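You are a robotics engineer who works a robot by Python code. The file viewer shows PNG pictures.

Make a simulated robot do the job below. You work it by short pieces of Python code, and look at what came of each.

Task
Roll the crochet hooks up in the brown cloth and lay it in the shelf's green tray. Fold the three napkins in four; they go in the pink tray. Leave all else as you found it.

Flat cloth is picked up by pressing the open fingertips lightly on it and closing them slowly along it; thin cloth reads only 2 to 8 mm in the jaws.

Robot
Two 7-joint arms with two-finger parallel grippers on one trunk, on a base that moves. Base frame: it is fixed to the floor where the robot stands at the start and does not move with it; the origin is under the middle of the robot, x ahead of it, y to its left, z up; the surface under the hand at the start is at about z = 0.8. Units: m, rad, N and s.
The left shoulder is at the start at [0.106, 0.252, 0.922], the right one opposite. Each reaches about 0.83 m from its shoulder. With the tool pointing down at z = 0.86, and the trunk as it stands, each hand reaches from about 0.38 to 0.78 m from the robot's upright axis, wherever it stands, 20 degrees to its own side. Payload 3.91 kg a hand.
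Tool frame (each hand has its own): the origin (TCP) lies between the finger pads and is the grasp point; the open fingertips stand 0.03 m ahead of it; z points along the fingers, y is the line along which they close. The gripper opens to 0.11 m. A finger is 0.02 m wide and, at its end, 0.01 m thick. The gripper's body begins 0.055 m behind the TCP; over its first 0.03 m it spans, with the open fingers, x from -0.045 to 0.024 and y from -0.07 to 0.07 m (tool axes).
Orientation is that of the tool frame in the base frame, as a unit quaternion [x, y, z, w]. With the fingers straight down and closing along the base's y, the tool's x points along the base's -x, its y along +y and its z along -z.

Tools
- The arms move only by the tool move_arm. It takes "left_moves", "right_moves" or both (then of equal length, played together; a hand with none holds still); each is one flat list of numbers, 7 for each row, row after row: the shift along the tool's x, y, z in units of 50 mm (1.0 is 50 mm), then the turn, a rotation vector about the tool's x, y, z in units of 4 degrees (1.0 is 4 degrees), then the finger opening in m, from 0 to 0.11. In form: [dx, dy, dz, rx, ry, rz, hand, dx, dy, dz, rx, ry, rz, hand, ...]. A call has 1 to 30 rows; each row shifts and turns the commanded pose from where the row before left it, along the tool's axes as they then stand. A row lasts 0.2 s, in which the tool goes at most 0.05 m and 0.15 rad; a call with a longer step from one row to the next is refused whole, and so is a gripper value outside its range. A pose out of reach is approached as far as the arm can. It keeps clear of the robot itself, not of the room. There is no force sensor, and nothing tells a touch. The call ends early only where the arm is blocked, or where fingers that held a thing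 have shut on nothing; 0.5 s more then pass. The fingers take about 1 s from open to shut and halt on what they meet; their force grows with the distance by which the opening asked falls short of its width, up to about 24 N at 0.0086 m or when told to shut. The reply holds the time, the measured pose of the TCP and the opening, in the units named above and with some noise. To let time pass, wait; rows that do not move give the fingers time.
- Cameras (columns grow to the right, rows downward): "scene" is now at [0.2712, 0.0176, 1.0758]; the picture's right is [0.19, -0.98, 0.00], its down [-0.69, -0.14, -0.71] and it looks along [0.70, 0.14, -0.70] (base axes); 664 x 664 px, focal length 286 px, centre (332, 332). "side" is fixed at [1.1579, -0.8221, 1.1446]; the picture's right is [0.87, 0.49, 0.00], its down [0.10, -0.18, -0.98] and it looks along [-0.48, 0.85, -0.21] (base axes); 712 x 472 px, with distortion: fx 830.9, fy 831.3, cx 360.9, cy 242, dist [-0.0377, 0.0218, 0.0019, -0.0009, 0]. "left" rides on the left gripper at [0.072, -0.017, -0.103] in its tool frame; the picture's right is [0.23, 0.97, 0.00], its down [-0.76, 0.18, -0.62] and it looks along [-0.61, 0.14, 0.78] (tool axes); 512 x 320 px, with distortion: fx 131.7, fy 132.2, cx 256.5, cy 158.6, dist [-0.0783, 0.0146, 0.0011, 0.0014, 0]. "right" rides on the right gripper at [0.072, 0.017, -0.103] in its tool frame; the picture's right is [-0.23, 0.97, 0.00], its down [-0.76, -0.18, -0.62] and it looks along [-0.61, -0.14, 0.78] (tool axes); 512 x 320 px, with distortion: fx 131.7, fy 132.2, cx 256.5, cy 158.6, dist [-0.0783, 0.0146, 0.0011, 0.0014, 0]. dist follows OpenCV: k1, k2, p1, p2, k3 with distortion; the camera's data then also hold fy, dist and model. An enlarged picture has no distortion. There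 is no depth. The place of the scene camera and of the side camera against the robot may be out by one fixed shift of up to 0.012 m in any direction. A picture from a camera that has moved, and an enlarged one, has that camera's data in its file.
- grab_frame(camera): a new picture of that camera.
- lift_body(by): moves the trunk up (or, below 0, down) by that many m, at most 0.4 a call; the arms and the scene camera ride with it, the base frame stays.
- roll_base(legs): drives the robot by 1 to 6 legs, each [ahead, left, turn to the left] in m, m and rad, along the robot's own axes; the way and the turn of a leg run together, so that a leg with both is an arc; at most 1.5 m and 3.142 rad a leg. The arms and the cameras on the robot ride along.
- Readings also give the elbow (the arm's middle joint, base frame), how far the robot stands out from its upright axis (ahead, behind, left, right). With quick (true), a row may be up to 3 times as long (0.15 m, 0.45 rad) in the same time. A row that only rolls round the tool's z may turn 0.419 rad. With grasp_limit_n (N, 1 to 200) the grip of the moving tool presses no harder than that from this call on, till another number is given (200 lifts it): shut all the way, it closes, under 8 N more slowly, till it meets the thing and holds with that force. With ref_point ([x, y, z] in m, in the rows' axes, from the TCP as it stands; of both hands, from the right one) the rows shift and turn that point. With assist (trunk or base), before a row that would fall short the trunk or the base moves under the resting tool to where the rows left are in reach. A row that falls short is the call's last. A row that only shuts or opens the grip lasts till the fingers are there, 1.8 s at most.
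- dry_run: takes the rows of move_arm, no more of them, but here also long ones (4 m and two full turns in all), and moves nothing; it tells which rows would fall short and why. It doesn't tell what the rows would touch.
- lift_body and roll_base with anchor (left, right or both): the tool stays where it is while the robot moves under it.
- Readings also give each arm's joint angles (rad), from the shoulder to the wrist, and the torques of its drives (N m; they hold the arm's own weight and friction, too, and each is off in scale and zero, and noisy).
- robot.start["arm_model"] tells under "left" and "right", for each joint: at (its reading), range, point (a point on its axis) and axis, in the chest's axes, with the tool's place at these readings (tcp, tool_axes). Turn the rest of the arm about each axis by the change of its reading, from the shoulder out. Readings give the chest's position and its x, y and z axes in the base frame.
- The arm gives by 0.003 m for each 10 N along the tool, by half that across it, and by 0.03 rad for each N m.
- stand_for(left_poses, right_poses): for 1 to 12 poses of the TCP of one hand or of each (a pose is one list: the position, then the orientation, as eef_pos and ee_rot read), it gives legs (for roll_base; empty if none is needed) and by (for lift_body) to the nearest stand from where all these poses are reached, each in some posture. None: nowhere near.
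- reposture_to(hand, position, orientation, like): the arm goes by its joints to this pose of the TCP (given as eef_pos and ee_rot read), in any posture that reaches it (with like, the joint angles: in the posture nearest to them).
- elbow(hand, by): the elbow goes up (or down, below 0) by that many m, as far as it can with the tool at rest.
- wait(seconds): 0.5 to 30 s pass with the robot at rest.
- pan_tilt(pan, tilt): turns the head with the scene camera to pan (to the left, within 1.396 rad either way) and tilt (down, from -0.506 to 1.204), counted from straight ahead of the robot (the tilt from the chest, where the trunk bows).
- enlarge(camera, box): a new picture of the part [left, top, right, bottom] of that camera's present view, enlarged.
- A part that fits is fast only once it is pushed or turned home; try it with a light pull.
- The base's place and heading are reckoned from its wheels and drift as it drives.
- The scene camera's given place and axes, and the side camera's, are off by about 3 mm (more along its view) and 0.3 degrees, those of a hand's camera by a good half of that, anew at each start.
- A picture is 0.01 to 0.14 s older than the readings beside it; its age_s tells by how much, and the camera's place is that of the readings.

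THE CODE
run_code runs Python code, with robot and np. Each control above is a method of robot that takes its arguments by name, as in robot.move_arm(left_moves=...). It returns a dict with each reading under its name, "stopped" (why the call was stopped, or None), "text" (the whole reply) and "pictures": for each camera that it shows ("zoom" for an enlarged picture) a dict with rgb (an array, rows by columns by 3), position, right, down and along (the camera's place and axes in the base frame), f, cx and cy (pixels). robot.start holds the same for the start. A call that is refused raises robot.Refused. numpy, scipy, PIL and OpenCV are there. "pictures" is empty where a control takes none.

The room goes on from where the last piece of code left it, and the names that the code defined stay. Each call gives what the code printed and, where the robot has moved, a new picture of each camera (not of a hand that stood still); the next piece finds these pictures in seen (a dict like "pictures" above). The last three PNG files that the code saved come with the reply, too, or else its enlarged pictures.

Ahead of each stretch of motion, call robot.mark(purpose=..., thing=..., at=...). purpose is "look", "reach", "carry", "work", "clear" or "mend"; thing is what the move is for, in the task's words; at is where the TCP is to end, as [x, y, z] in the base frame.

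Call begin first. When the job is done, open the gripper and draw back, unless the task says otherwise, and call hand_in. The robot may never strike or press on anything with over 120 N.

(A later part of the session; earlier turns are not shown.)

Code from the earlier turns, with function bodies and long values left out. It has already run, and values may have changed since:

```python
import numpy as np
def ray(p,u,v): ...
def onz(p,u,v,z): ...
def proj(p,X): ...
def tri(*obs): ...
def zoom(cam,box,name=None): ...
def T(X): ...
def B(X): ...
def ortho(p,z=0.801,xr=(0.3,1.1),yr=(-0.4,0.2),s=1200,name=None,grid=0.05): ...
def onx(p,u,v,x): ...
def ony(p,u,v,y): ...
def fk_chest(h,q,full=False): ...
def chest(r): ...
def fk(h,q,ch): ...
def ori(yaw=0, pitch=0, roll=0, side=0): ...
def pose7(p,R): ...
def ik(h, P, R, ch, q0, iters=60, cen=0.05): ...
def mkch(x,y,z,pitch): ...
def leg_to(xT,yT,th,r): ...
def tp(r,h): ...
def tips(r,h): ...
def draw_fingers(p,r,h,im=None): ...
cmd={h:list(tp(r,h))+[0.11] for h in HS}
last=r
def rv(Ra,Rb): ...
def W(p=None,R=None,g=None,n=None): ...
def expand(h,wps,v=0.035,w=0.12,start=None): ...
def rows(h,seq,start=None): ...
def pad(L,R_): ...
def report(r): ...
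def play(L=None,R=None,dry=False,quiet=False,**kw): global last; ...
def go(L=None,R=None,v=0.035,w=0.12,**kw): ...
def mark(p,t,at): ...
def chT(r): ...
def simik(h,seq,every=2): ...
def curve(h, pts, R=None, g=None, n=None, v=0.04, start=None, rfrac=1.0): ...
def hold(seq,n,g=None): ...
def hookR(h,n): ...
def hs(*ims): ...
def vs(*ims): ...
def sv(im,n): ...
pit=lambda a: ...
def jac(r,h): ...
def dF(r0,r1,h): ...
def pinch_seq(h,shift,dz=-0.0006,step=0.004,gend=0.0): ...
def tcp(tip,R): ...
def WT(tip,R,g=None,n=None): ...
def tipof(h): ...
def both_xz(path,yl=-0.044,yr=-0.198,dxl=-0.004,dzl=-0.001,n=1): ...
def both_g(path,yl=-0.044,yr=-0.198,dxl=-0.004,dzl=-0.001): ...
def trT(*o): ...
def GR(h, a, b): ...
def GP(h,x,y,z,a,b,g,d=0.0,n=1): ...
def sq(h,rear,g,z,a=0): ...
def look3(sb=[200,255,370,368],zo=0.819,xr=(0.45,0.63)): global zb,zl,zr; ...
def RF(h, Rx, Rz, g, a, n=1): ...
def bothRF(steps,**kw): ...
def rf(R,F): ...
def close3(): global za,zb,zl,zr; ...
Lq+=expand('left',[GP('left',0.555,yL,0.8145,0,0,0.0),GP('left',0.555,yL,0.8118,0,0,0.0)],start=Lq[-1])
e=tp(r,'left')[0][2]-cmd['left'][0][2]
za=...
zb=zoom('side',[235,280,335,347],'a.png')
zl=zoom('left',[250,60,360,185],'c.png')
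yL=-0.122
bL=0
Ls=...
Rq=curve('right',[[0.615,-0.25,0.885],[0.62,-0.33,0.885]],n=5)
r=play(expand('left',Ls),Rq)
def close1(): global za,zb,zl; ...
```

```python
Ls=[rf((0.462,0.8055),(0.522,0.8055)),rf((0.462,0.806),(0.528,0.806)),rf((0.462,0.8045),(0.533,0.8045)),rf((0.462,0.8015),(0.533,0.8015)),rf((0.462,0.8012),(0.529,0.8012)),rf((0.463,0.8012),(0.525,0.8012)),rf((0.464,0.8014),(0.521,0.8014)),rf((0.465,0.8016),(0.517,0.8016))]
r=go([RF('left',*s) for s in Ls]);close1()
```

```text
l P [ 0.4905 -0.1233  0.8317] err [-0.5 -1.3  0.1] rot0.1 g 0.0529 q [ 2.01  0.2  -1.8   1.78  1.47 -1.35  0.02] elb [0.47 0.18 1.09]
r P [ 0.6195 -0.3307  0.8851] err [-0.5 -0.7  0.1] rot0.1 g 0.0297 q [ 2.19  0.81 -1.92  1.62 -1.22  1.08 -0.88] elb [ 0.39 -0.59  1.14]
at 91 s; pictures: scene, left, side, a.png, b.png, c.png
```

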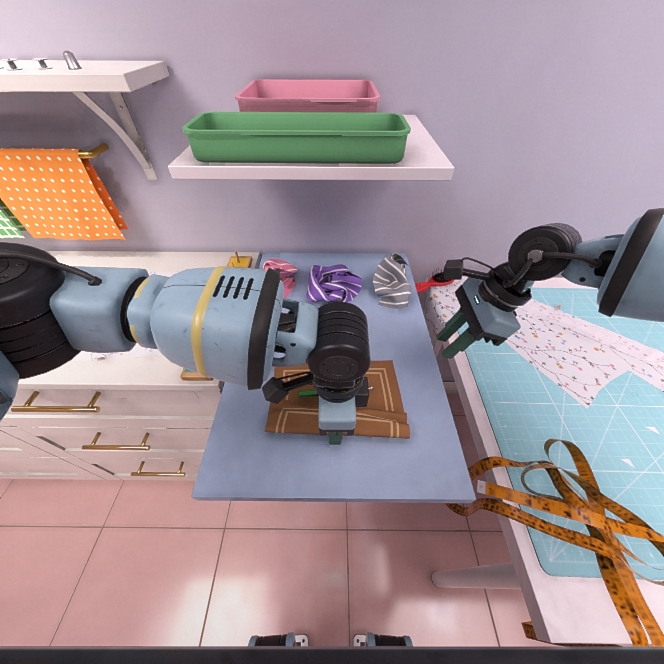

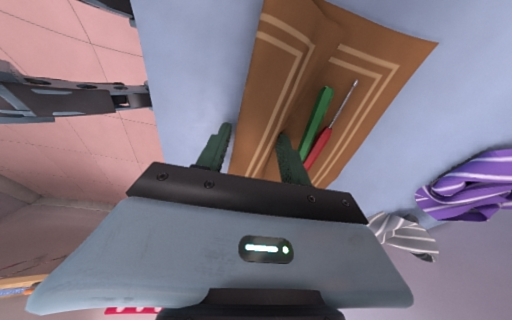

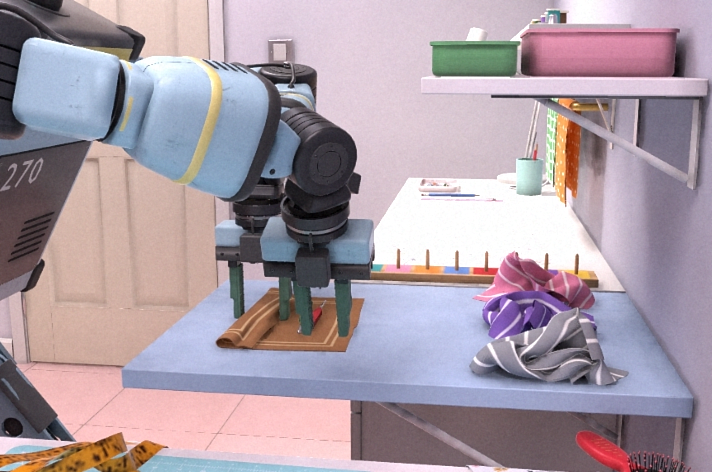

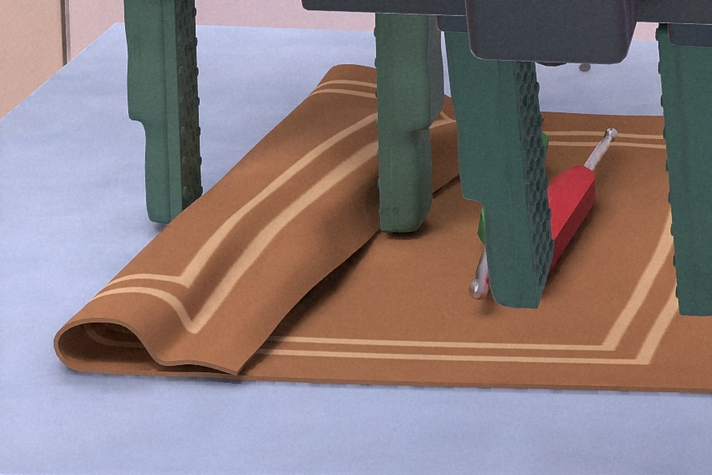

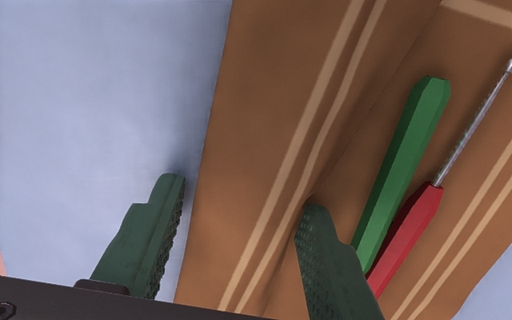

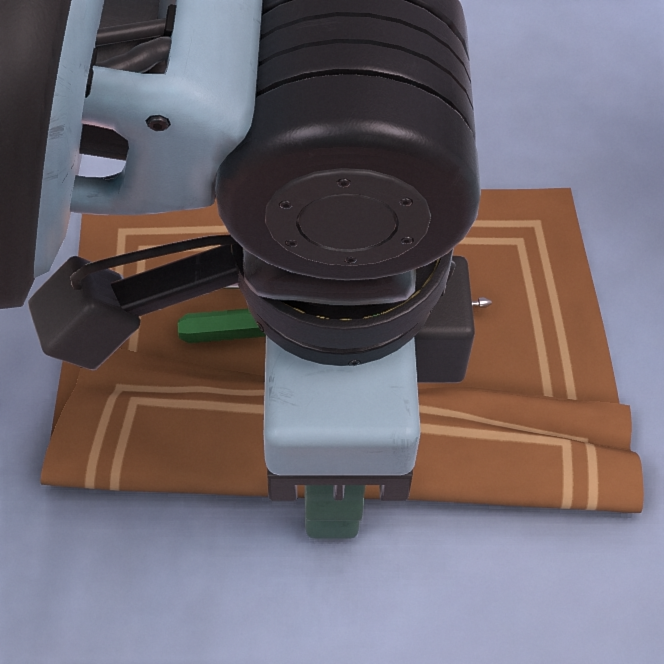

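```python
mark('work','brown cloth',[0.54,yL,0.834])
Ls=[rf((0.466,0.8016),(0.513,0.8016)),rf((0.465,0.810),(0.512,0.8032)),rf((0.467,0.818),(0.512,0.8048)),rf((0.475,0.8195),(0.512,0.8052)),rf((0.482,0.8165),(0.512,0.805)),rf((0.483,0.8112),(0.512,0.8036)),
    rf((0.488,0.811),(0.5135,0.8037)),rf((0.494,0.811),(0.516,0.8039)),rf((0.500,0.811),(0.519,0.8042)),rf((0.506,0.811),(0.522,0.8045))]
print(np.array(Ls))
r=go([RF('left',*s) for s in Ls]);close1()
```

```text
[[  0.466    0.8016   0.047    0.    ]
 [  0.465    0.81     0.0475  -8.2325]
 [  0.467    0.818    0.0469 -16.3482]
 [  0.475    0.8195   0.0397 -21.1308]
 [  0.482    0.8165   0.0321 -20.9735]
 [  0.483    0.8112   0.03   -14.6852]
 [  0.488    0.811    0.0265 -15.9751]
 [  0.494    0.811    0.0231 -17.8863]
 [  0.5      0.811    0.0202 -19.692 ]
 [  0.506    0.811    0.0173 -22.1094]]
l P [ 0.5239 -0.1231  0.8362] err [-1.4 -1.1  0.7] rot0.4 g 0.0171 q [ 1.93  0.13 -1.7   1.35  1.83 -1.52 -0.38] elb [0.47 0.15 1.07]
r P [ 0.6196 -0.3307  0.885 ] err [-0.4 -0.7  0. ] rot0.1 g 0.0297 q [ 2.19  0.81 -1.92  1.62 -1.22  1.08 -0.88] elb [ 0.39 -0.59  1.14]
at 93 s; pictures: scene, left, side, a.png, b.png, c.png
```

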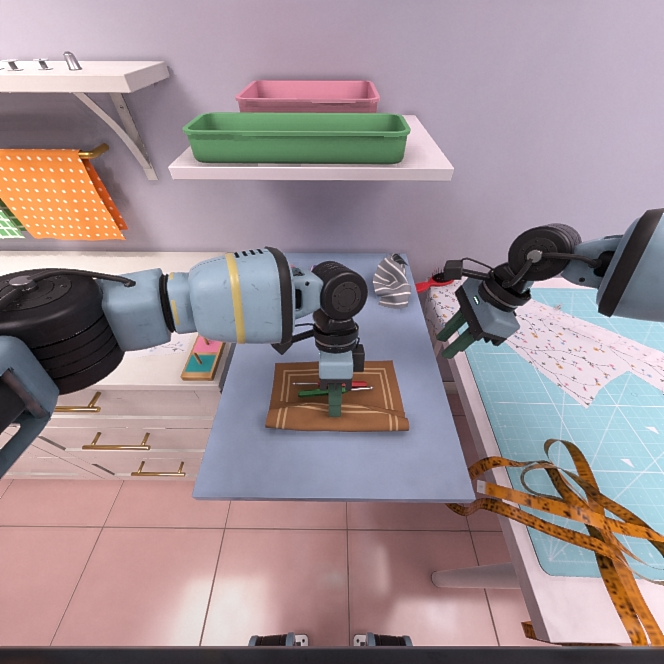

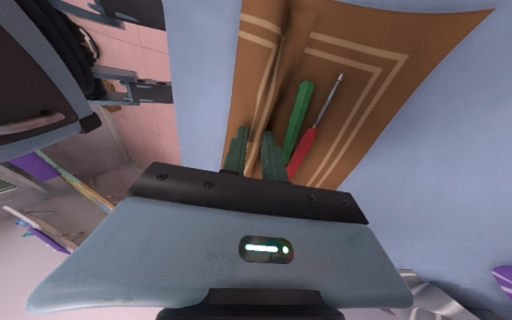

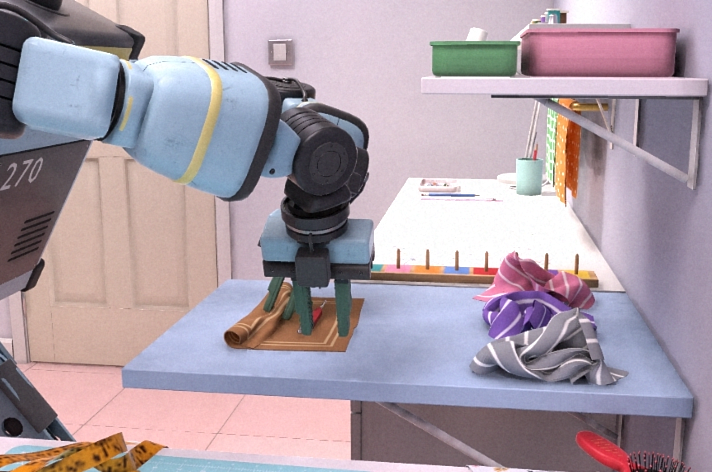

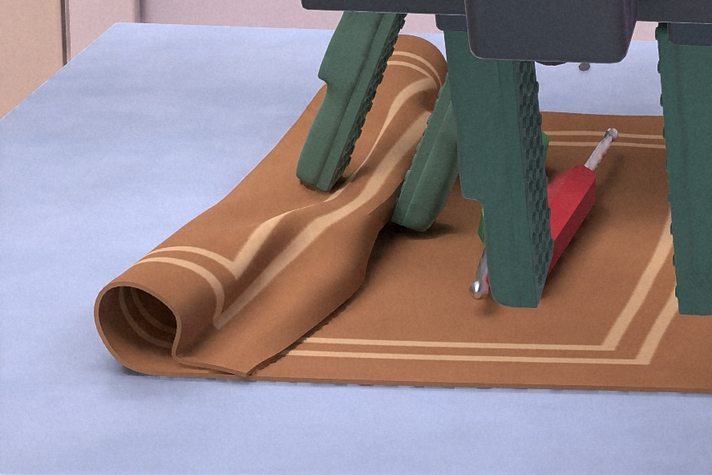

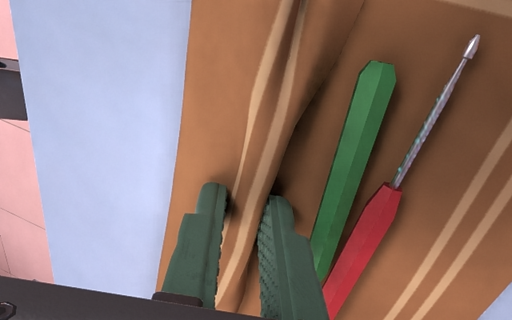

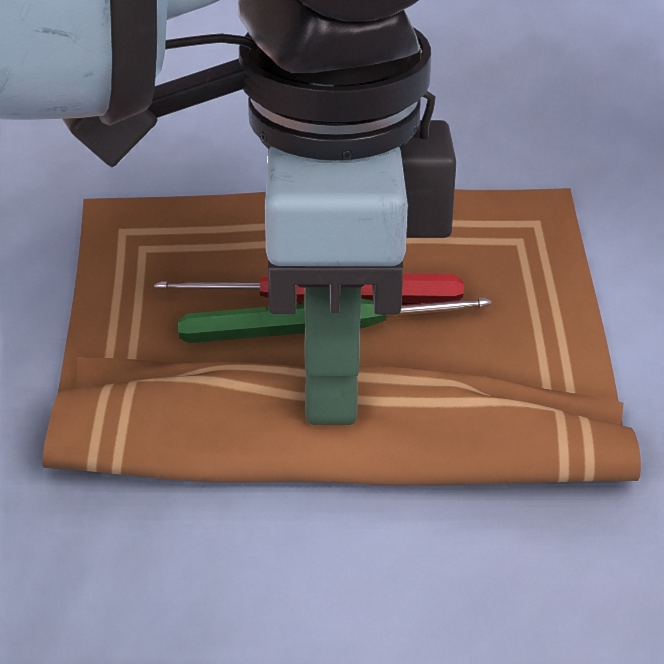

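```python
Ls=[(0.510,0.8105,0.016,-24),(0.514,0.8105,0.013,-28),(0.518,0.8105,0.013,-31),(0.522,0.8108,0.0,-34),(0.526,0.8112,0.0,-35),(0.528,0.812,0.0,-35)]
# tip centre chosen for the true gap while the jaws are still closing
gs=[0.016,0.013,0.012,0.009,0.006,0.004]
Lw=[]
for (x,z,gc,a),gt in zip(Ls,gs):
    w_=RF('left',x,z,gt,a);w_['g']=gc;Lw.append(w_)
r=go(Lw+[W(n=1)],grasp_limit_n=20);close1()
```

```text
l P [ 0.5459 -0.1231  0.836 ] err [-1.  -1.1  0.6] rot0.2 g 0.0025 q [ 1.87  0.   -1.66  0.97  1.96 -1.73 -0.59] elb [0.46 0.11 1.05]
r P [ 0.6196 -0.3307  0.8851] err [-0.4 -0.7  0.1] rot0.1 g 0.0297 q [ 2.19  0.81 -1.92  1.62 -1.22  1.08 -0.88] elb [ 0.39 -0.59  1.14]
at 95 s; pictures: scene, left, side, a.png, b.png, c.png
```

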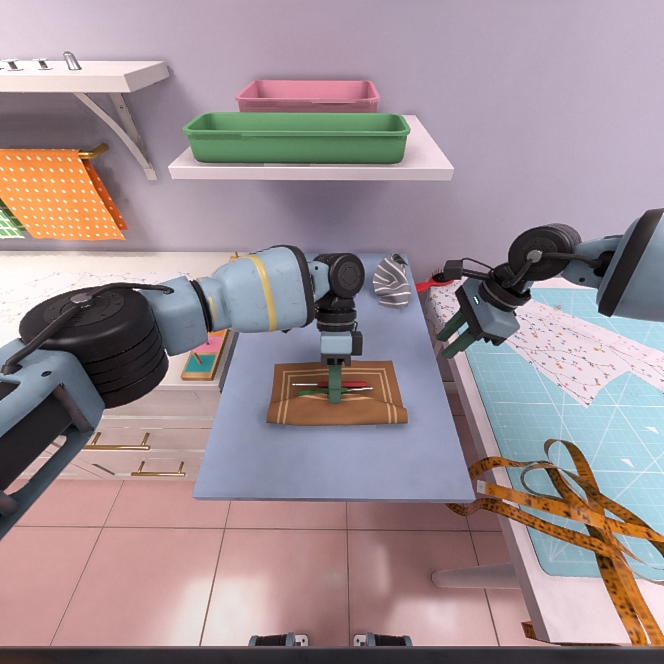

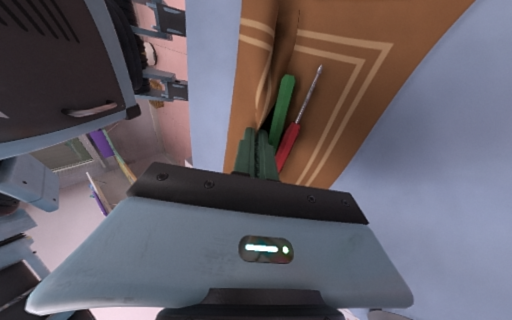

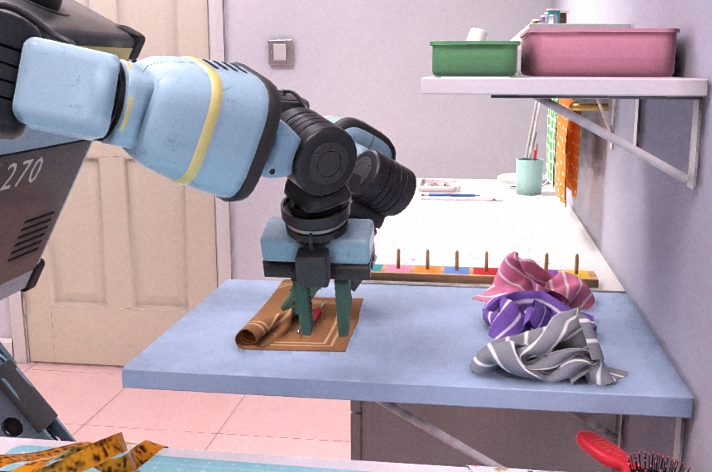

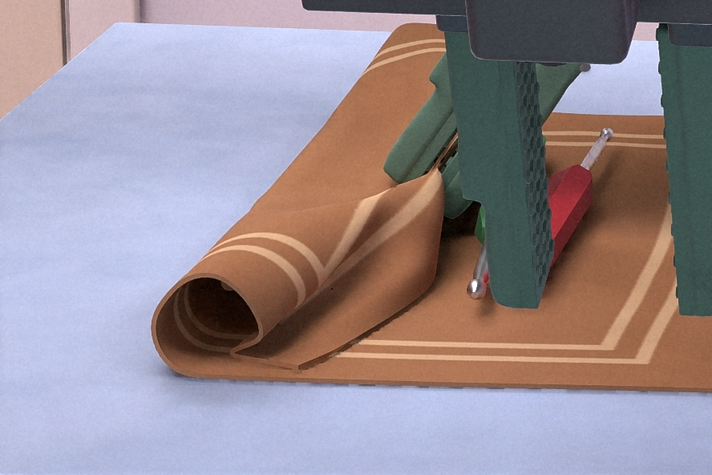

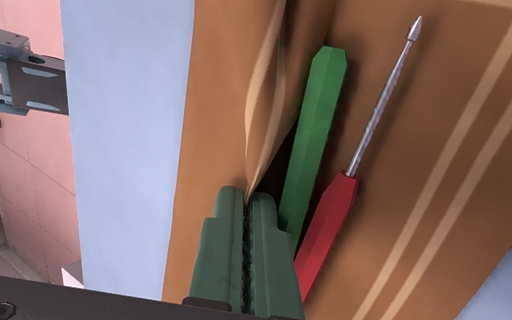

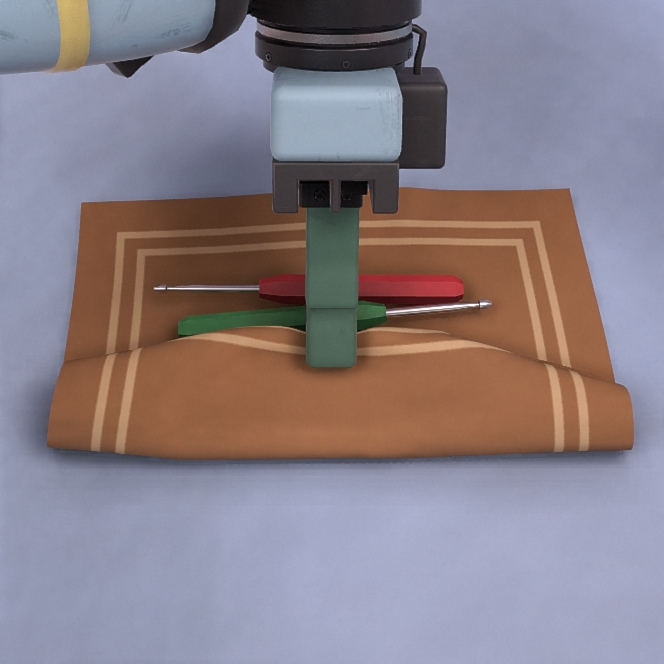

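```python
for a in (-25,-30,-35):
    w_=GP('left',0.598,yL,0.812,a,0,0);print(a,ik('left',w_['p'],w_['R'],chT(last),last['left_joint angles'])[1:])
mark('work','brown cloth',[0.565,yL,0.875])
r=go([GP('left',0.529,yL,0.818,-35,0,0),GP('left',0.529,yL,0.828,-35,0,0),GP('left',0.530,yL,0.838,-35,0,0),GP('left',0.533,yL,0.847,-35,0,0),GP('left',0.539,yL,0.852,-35,0,0)],
     [W([0.625,-0.34,0.90],n=2),W([0.64,-0.36,0.93],n=3)])
zb=zoom('side',[215,255,365,355],'a.png');zl=zoom('left',[185,20,345,180],'b.png');za=zoom('scene',[255,335,415,445],'c.png')
```

```text
-25 (np.float64(1.2241790056916996e-16), np.float64(0.2992012243859139))
-30 (np.float64(5.979639882448129e-16), np.float64(0.17627654479920127))
-35 (np.float64(0.01592245835290183), np.float64(0.13031191768327166))
l P [ 0.5553 -0.1231  0.877 ] err [-0.9 -1.1  0.4] rot0.2 g 0.0025 q [ 1.94  0.   -1.64  0.96  2.01 -1.79 -0.58] elb [0.47 0.11 1.08]
r P [ 0.6395 -0.3604  0.9301] err [-0.5 -0.4  0.1] rot0.2 g 0.0297 q [ 2.24  0.83 -1.87  1.52 -1.15  1.21 -0.98] elb [ 0.38 -0.59  1.15]
at 96 s; pictures: scene, right, left, side, a.png, b.png, c.png
```

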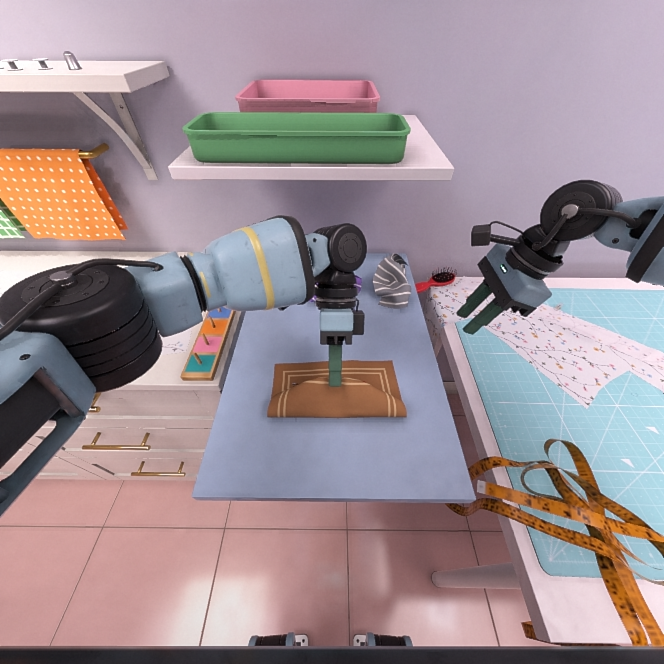

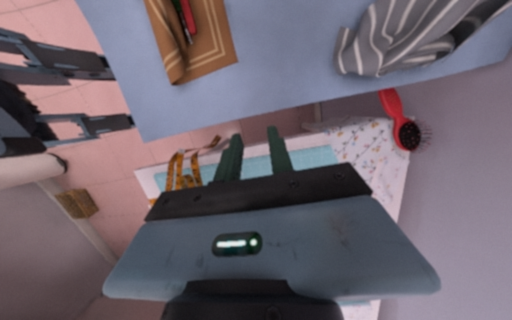

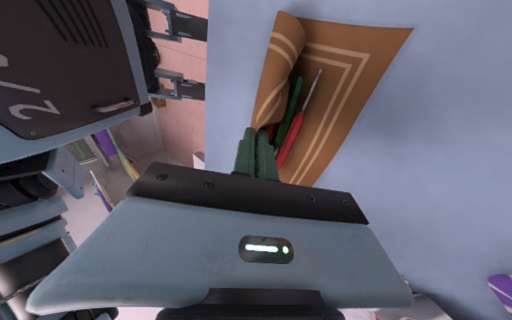

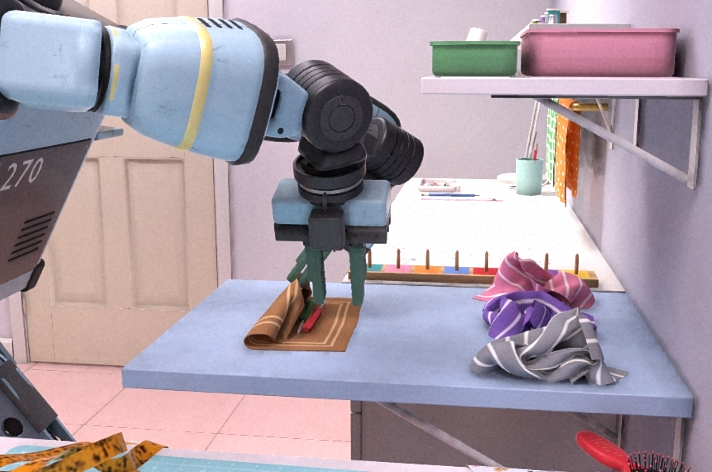

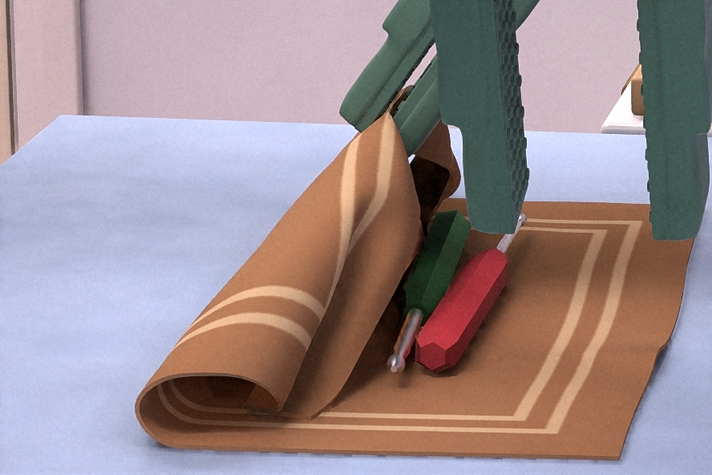

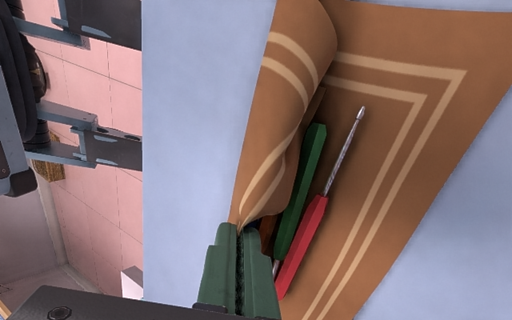

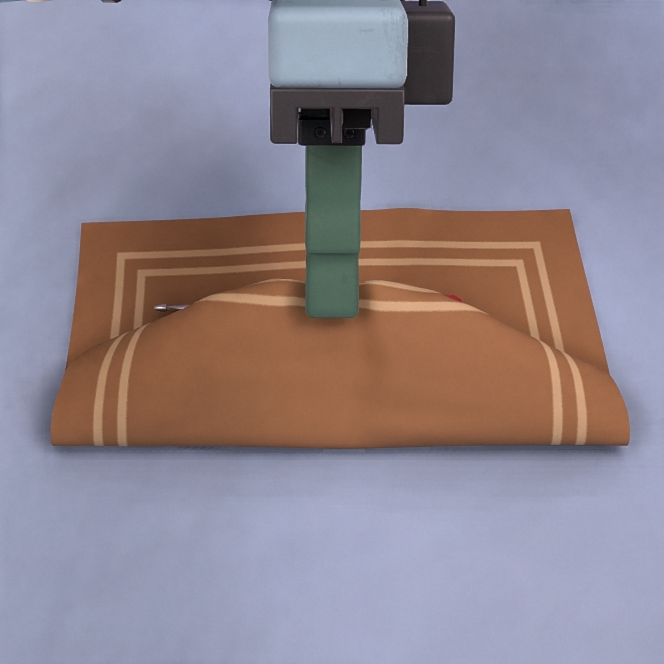

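```python
r=go([GP('left',0.543,yL,0.860,-33,0,0),GP('left',0.549,yL,0.869,-31,0,0),GP('left',0.557,yL,0.877,-29,0,0),GP('left',0.568,yL,0.881,-28,0,0)])
zb=zoom('side',[215,245,375,352],'a.png');zl=zoom('left',[175,20,345,185],'b.png');zr=zoom('right',[120,0,260,100],'c.png')
```

```text
l P [ 0.5816 -0.1229  0.908 ] err [-0.5 -0.9  0.5] rot0.4 g 0.0025 q [ 2.01  0.   -1.62  0.95  1.96 -1.78 -0.59] elb [0.47 0.11 1.1 ]
r P [ 0.6396 -0.3601  0.9299] err [-0.4 -0.1 -0.1] rot0.1 g 0.0297 q [ 2.24  0.83 -1.87  1.52 -1.15  1.21 -0.98] elb [ 0.38 -0.59  1.15]
at 99 s; pictures: scene, left, side, a.png, b.png, c.png
```

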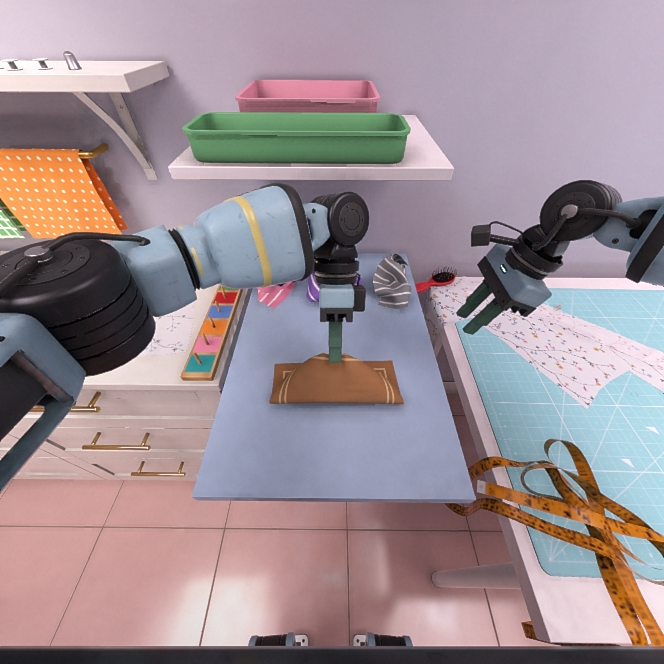

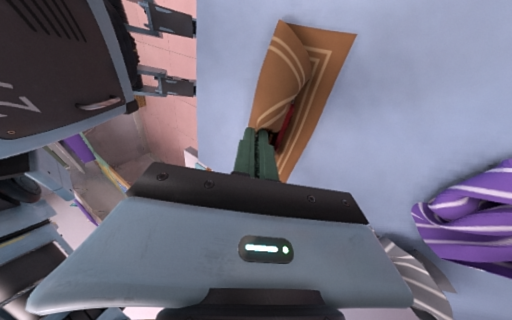

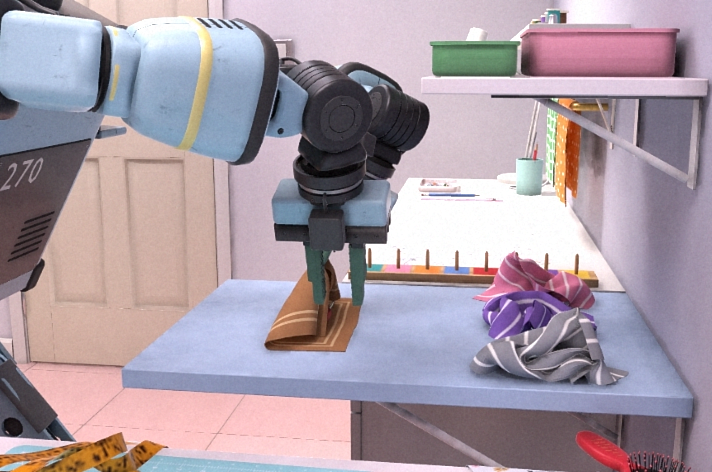

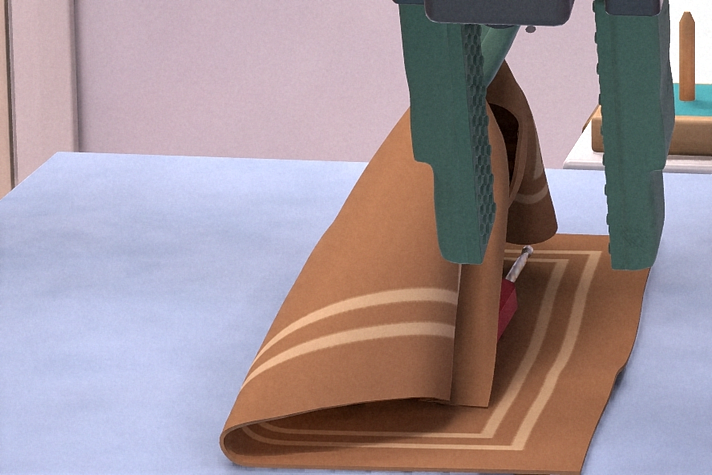

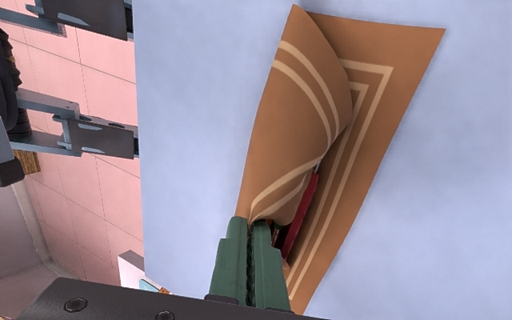

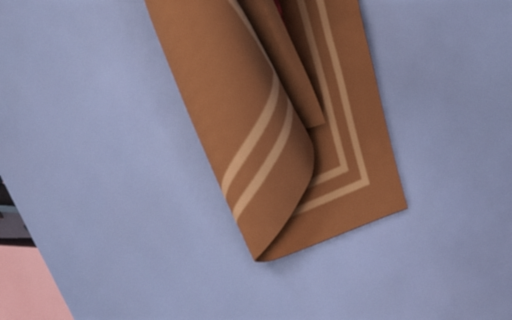

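```python
r=go([GP('left',0.580,yL,0.876,-27,0,0),GP('left',0.591,yL,0.866,-25,0,0),GP('left',0.599,yL,0.853,-25,0,0),GP('left',0.603,yL,0.840,-26,0,0),GP('left',0.604,yL,0.828,-27,0,0)],
     [W([0.67,-0.38,0.96],n=5)])
def close2(sb=[245,270,385,363]):
    global zb,zl,za,zr
    zb=zoom('side',sb,'a.png');zl=zoom('left',[175,0,345,185]);zr=zoom('right',[100,0,260,110]);sv(vs(zl['rgb'],zr['rgb']),'b.png');za=zoom('scene',[255,325,415,435],'c.png')
close2()
```

```text
l P [ 0.6173 -0.1224  0.855 ] err [-0.3 -0.4  0.3] rot0.3 g 0.0025 q [ 1.92 -0.16 -1.65  0.57  1.86 -1.78 -0.83] elb [0.46 0.06 1.07]
r P [ 0.6699 -0.381   0.9606] err [-0.1 -1.   0.6] rot0.2 g 0.0297 q [ 2.26  0.78 -1.83  1.35 -1.1   1.31 -1.08] elb [ 0.39 -0.58  1.16]
at 100 s; pictures: scene, right, left, side, a.png, b.png, c.png
```

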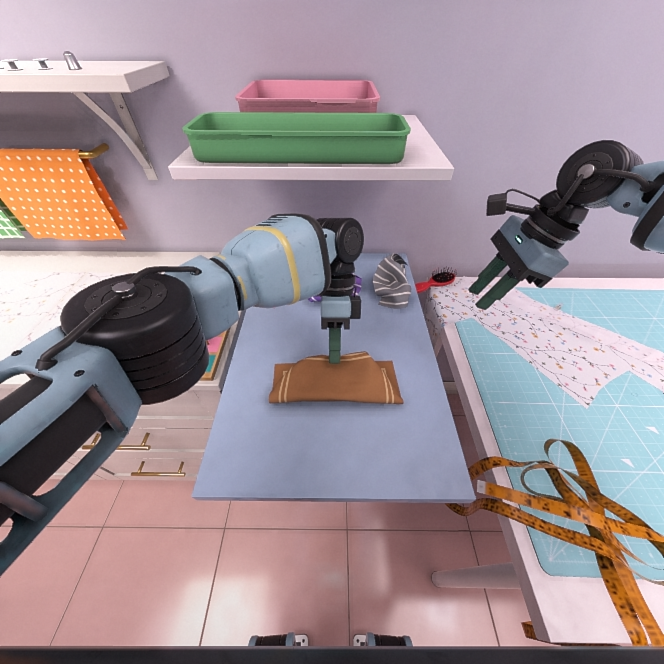

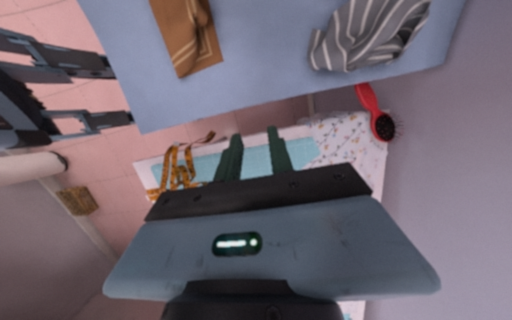

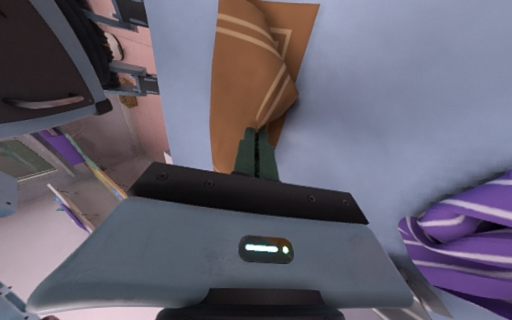

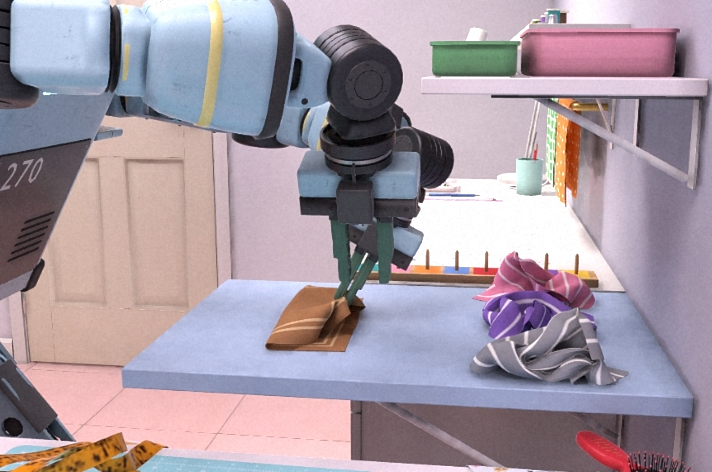

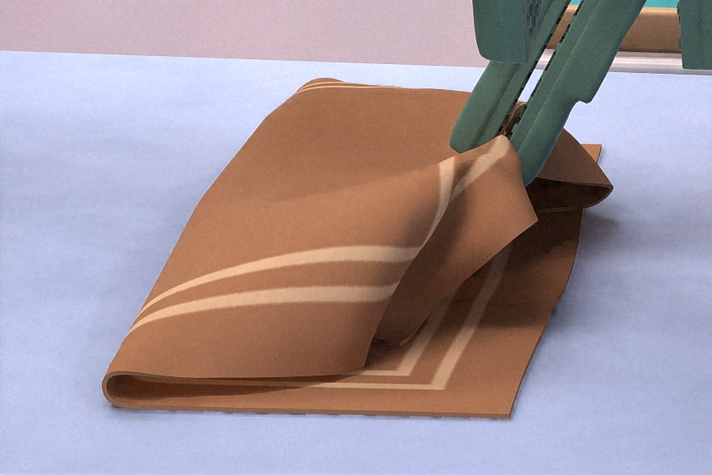

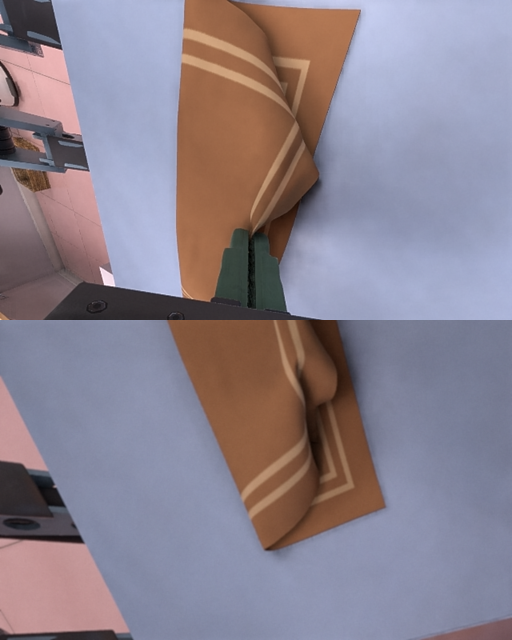

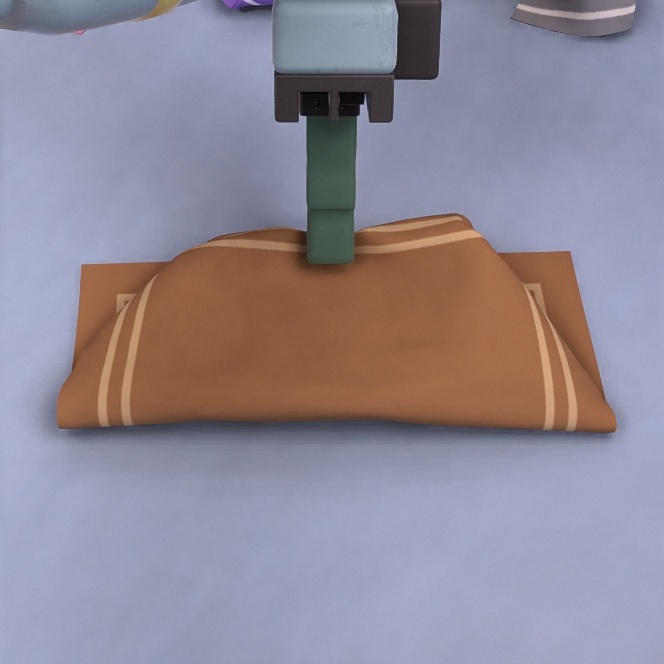

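```python
r=go([GP('left',0.6045,yL,0.820,-28,0,0),GP('left',0.606,yL,0.813,-29,0,0),GP('left',0.608,yL,0.8085,-29,0,0)])
close2([250,280,380,366])
```

```text
l P [ 0.6198 -0.1219  0.8356] err [-2.8  0.1  0.9] rot0.3 g 0.0025 q [ 1.79 -0.31 -1.02  0.28  1.17 -1.91 -1.  ] elb [0.44 0.01 1.05]
r P [ 0.6696 -0.3807  0.9603] err [-0.4 -0.7  0.3] rot0.2 g 0.0297 q [ 2.26  0.78 -1.83  1.35 -1.1   1.31 -1.08] elb [ 0.39 -0.58  1.16]
at 102 s; pictures: scene, left, side, a.png, b.png, c.png
```

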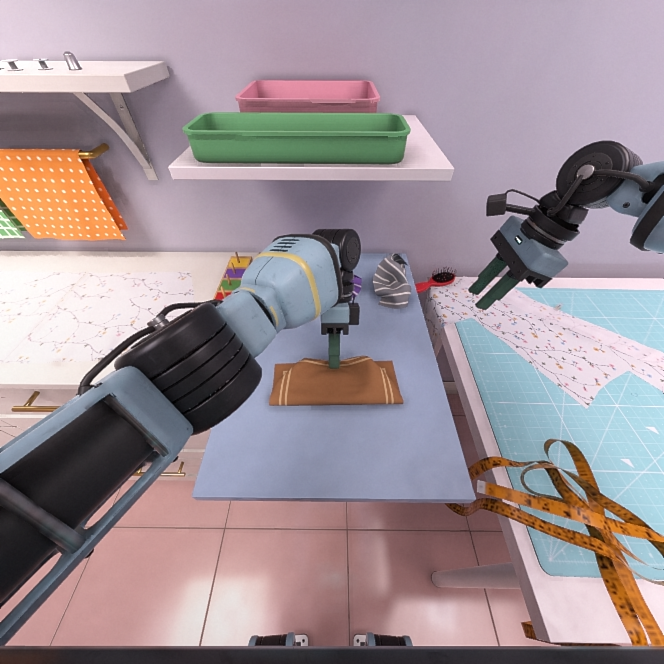

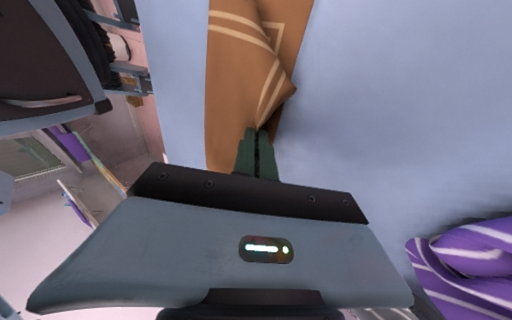

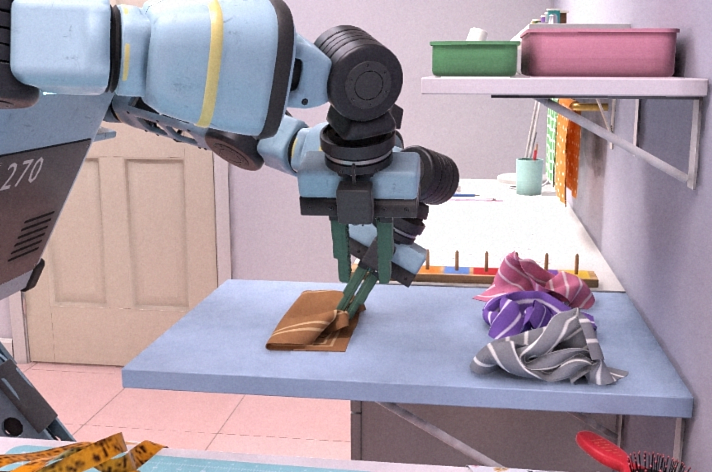

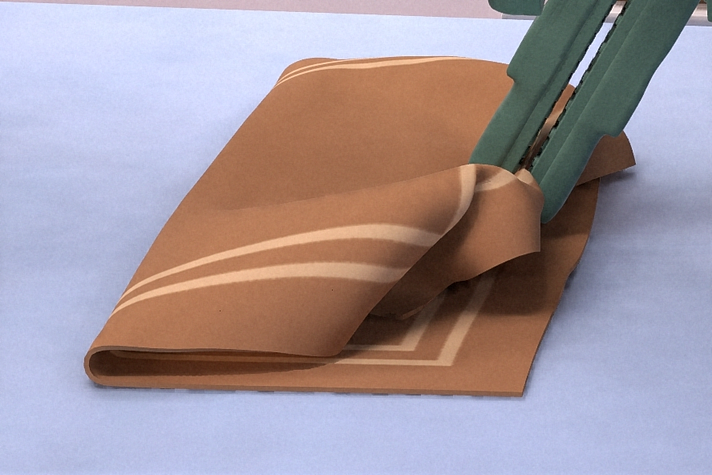

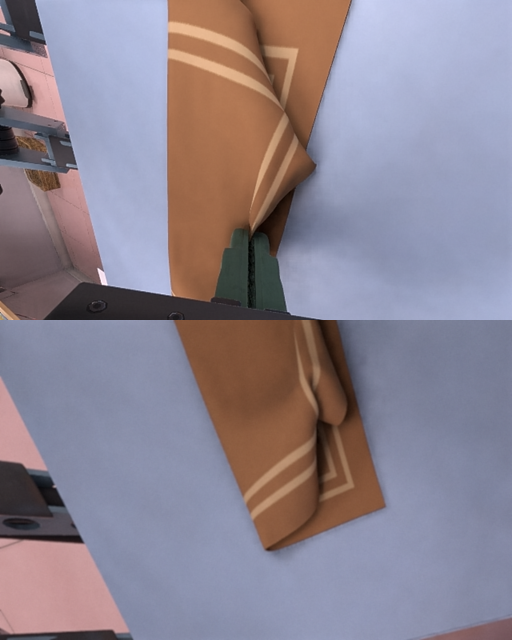

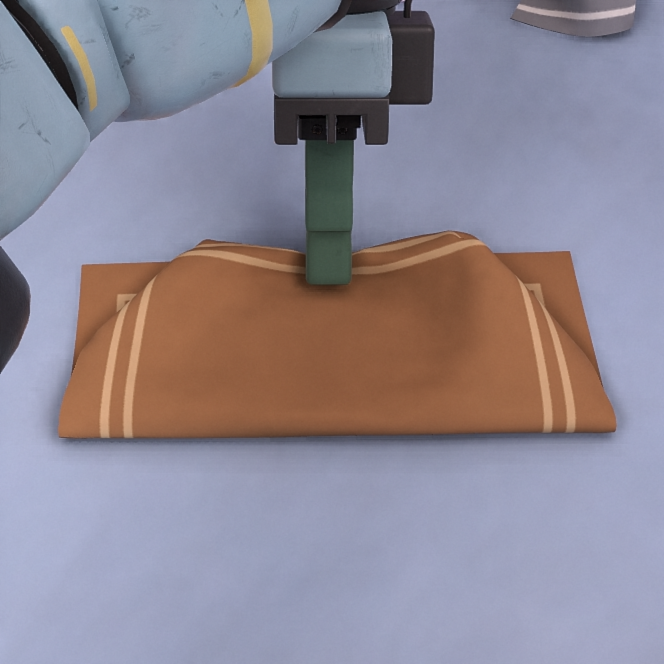

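```python
Ls=[(0.6035,0.8105,0.013,-24),(0.603,0.8115,0.024,-18),(0.605,0.8135,0.034,-13),(0.610,0.8125,0.038,-10),(0.614,0.809,0.04,-7),(0.6155,0.8052,0.04,-4)]
r=go([RF('left',*s) for s in Ls])
close2([250,280,380,366])
```

```text
l P [ 0.6362 -0.1234  0.8336] err [-1.4 -1.4 -0.1] rot0.2 g 0.0409 q [ 1.62 -0.03 -1.08  1.05  0.99 -1.78 -0.65] elb [0.44 0.1  0.99]
r P [ 0.6697 -0.3805  0.9602] err [-0.3 -0.5  0.2] rot0.2 g 0.0297 q [ 2.26  0.78 -1.83  1.35 -1.1   1.31 -1.08] elb [ 0.39 -0.58  1.16]
at 104 s; pictures: scene, left, side, a.png, b.png, c.png
```

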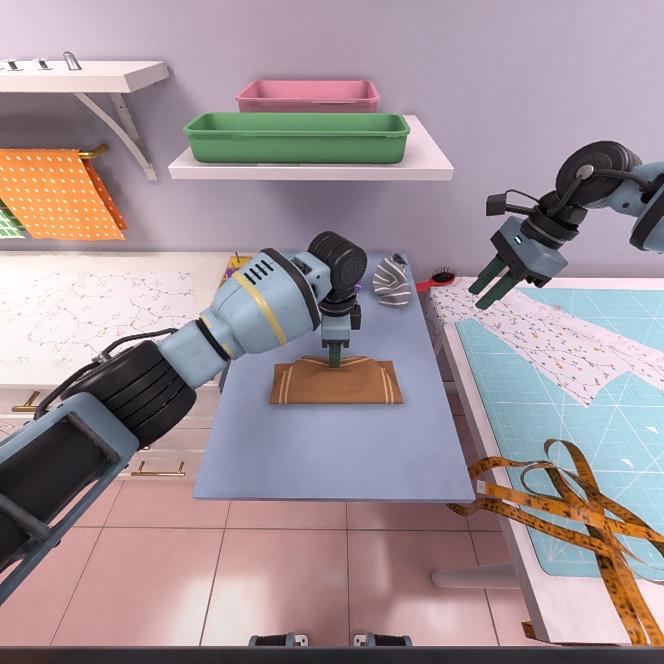

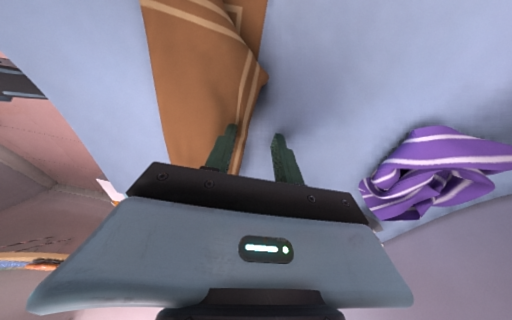

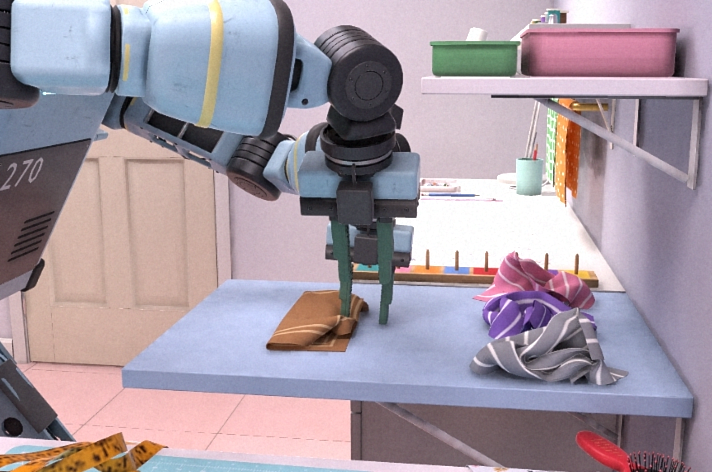

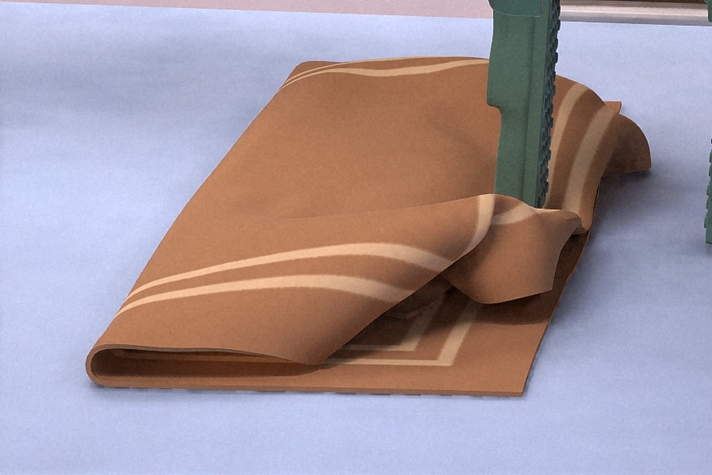

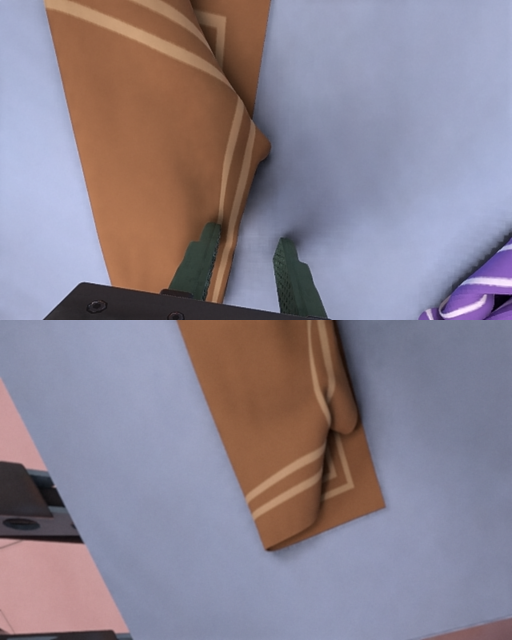

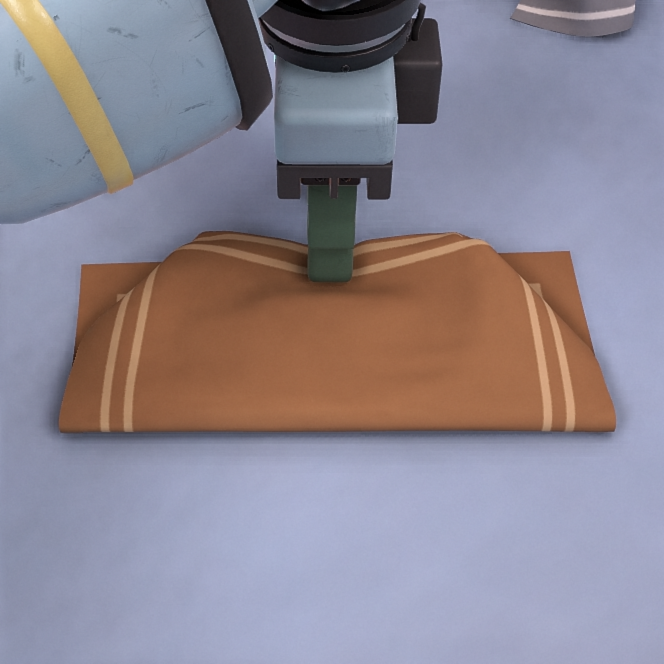

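```python
Ls=[rf((0.614,0.816),(0.656,0.811)),rf((0.595,0.826),(0.656,0.813)),rf((0.572,0.828),(0.654,0.810)),rf((0.55,0.826),(0.65,0.8065)),rf((0.533,0.8235),(0.64,0.8042)),
    rf((0.523,0.823),(0.63,0.804)),rf((0.514,0.823),(0.621,0.804)),rf((0.506,0.823),(0.613,0.804)),rf((0.499,0.822),(0.606,0.804)),rf((0.494,0.818),(0.601,0.8037))]
r=go([RF('left',*s) for s in Ls])
close2([230,275,380,375])
```

```text
l P [ 0.5499 -0.1235  0.8415] err [-1.6 -1.5  0.9] rot0.2 g 0.1084 q [ 1.68  0.14 -1.31  1.45  1.29 -1.75 -0.32] elb [0.45 0.16 1.  ]
r P [ 0.6697 -0.3805  0.9601] err [-0.3 -0.5  0.1] rot0.2 g 0.0297 q [ 2.26  0.78 -1.83  1.35 -1.1   1.31 -1.08] elb [ 0.39 -0.58  1.16]
at 107 s; pictures: scene, left, side, a.png, b.png, c.png
```

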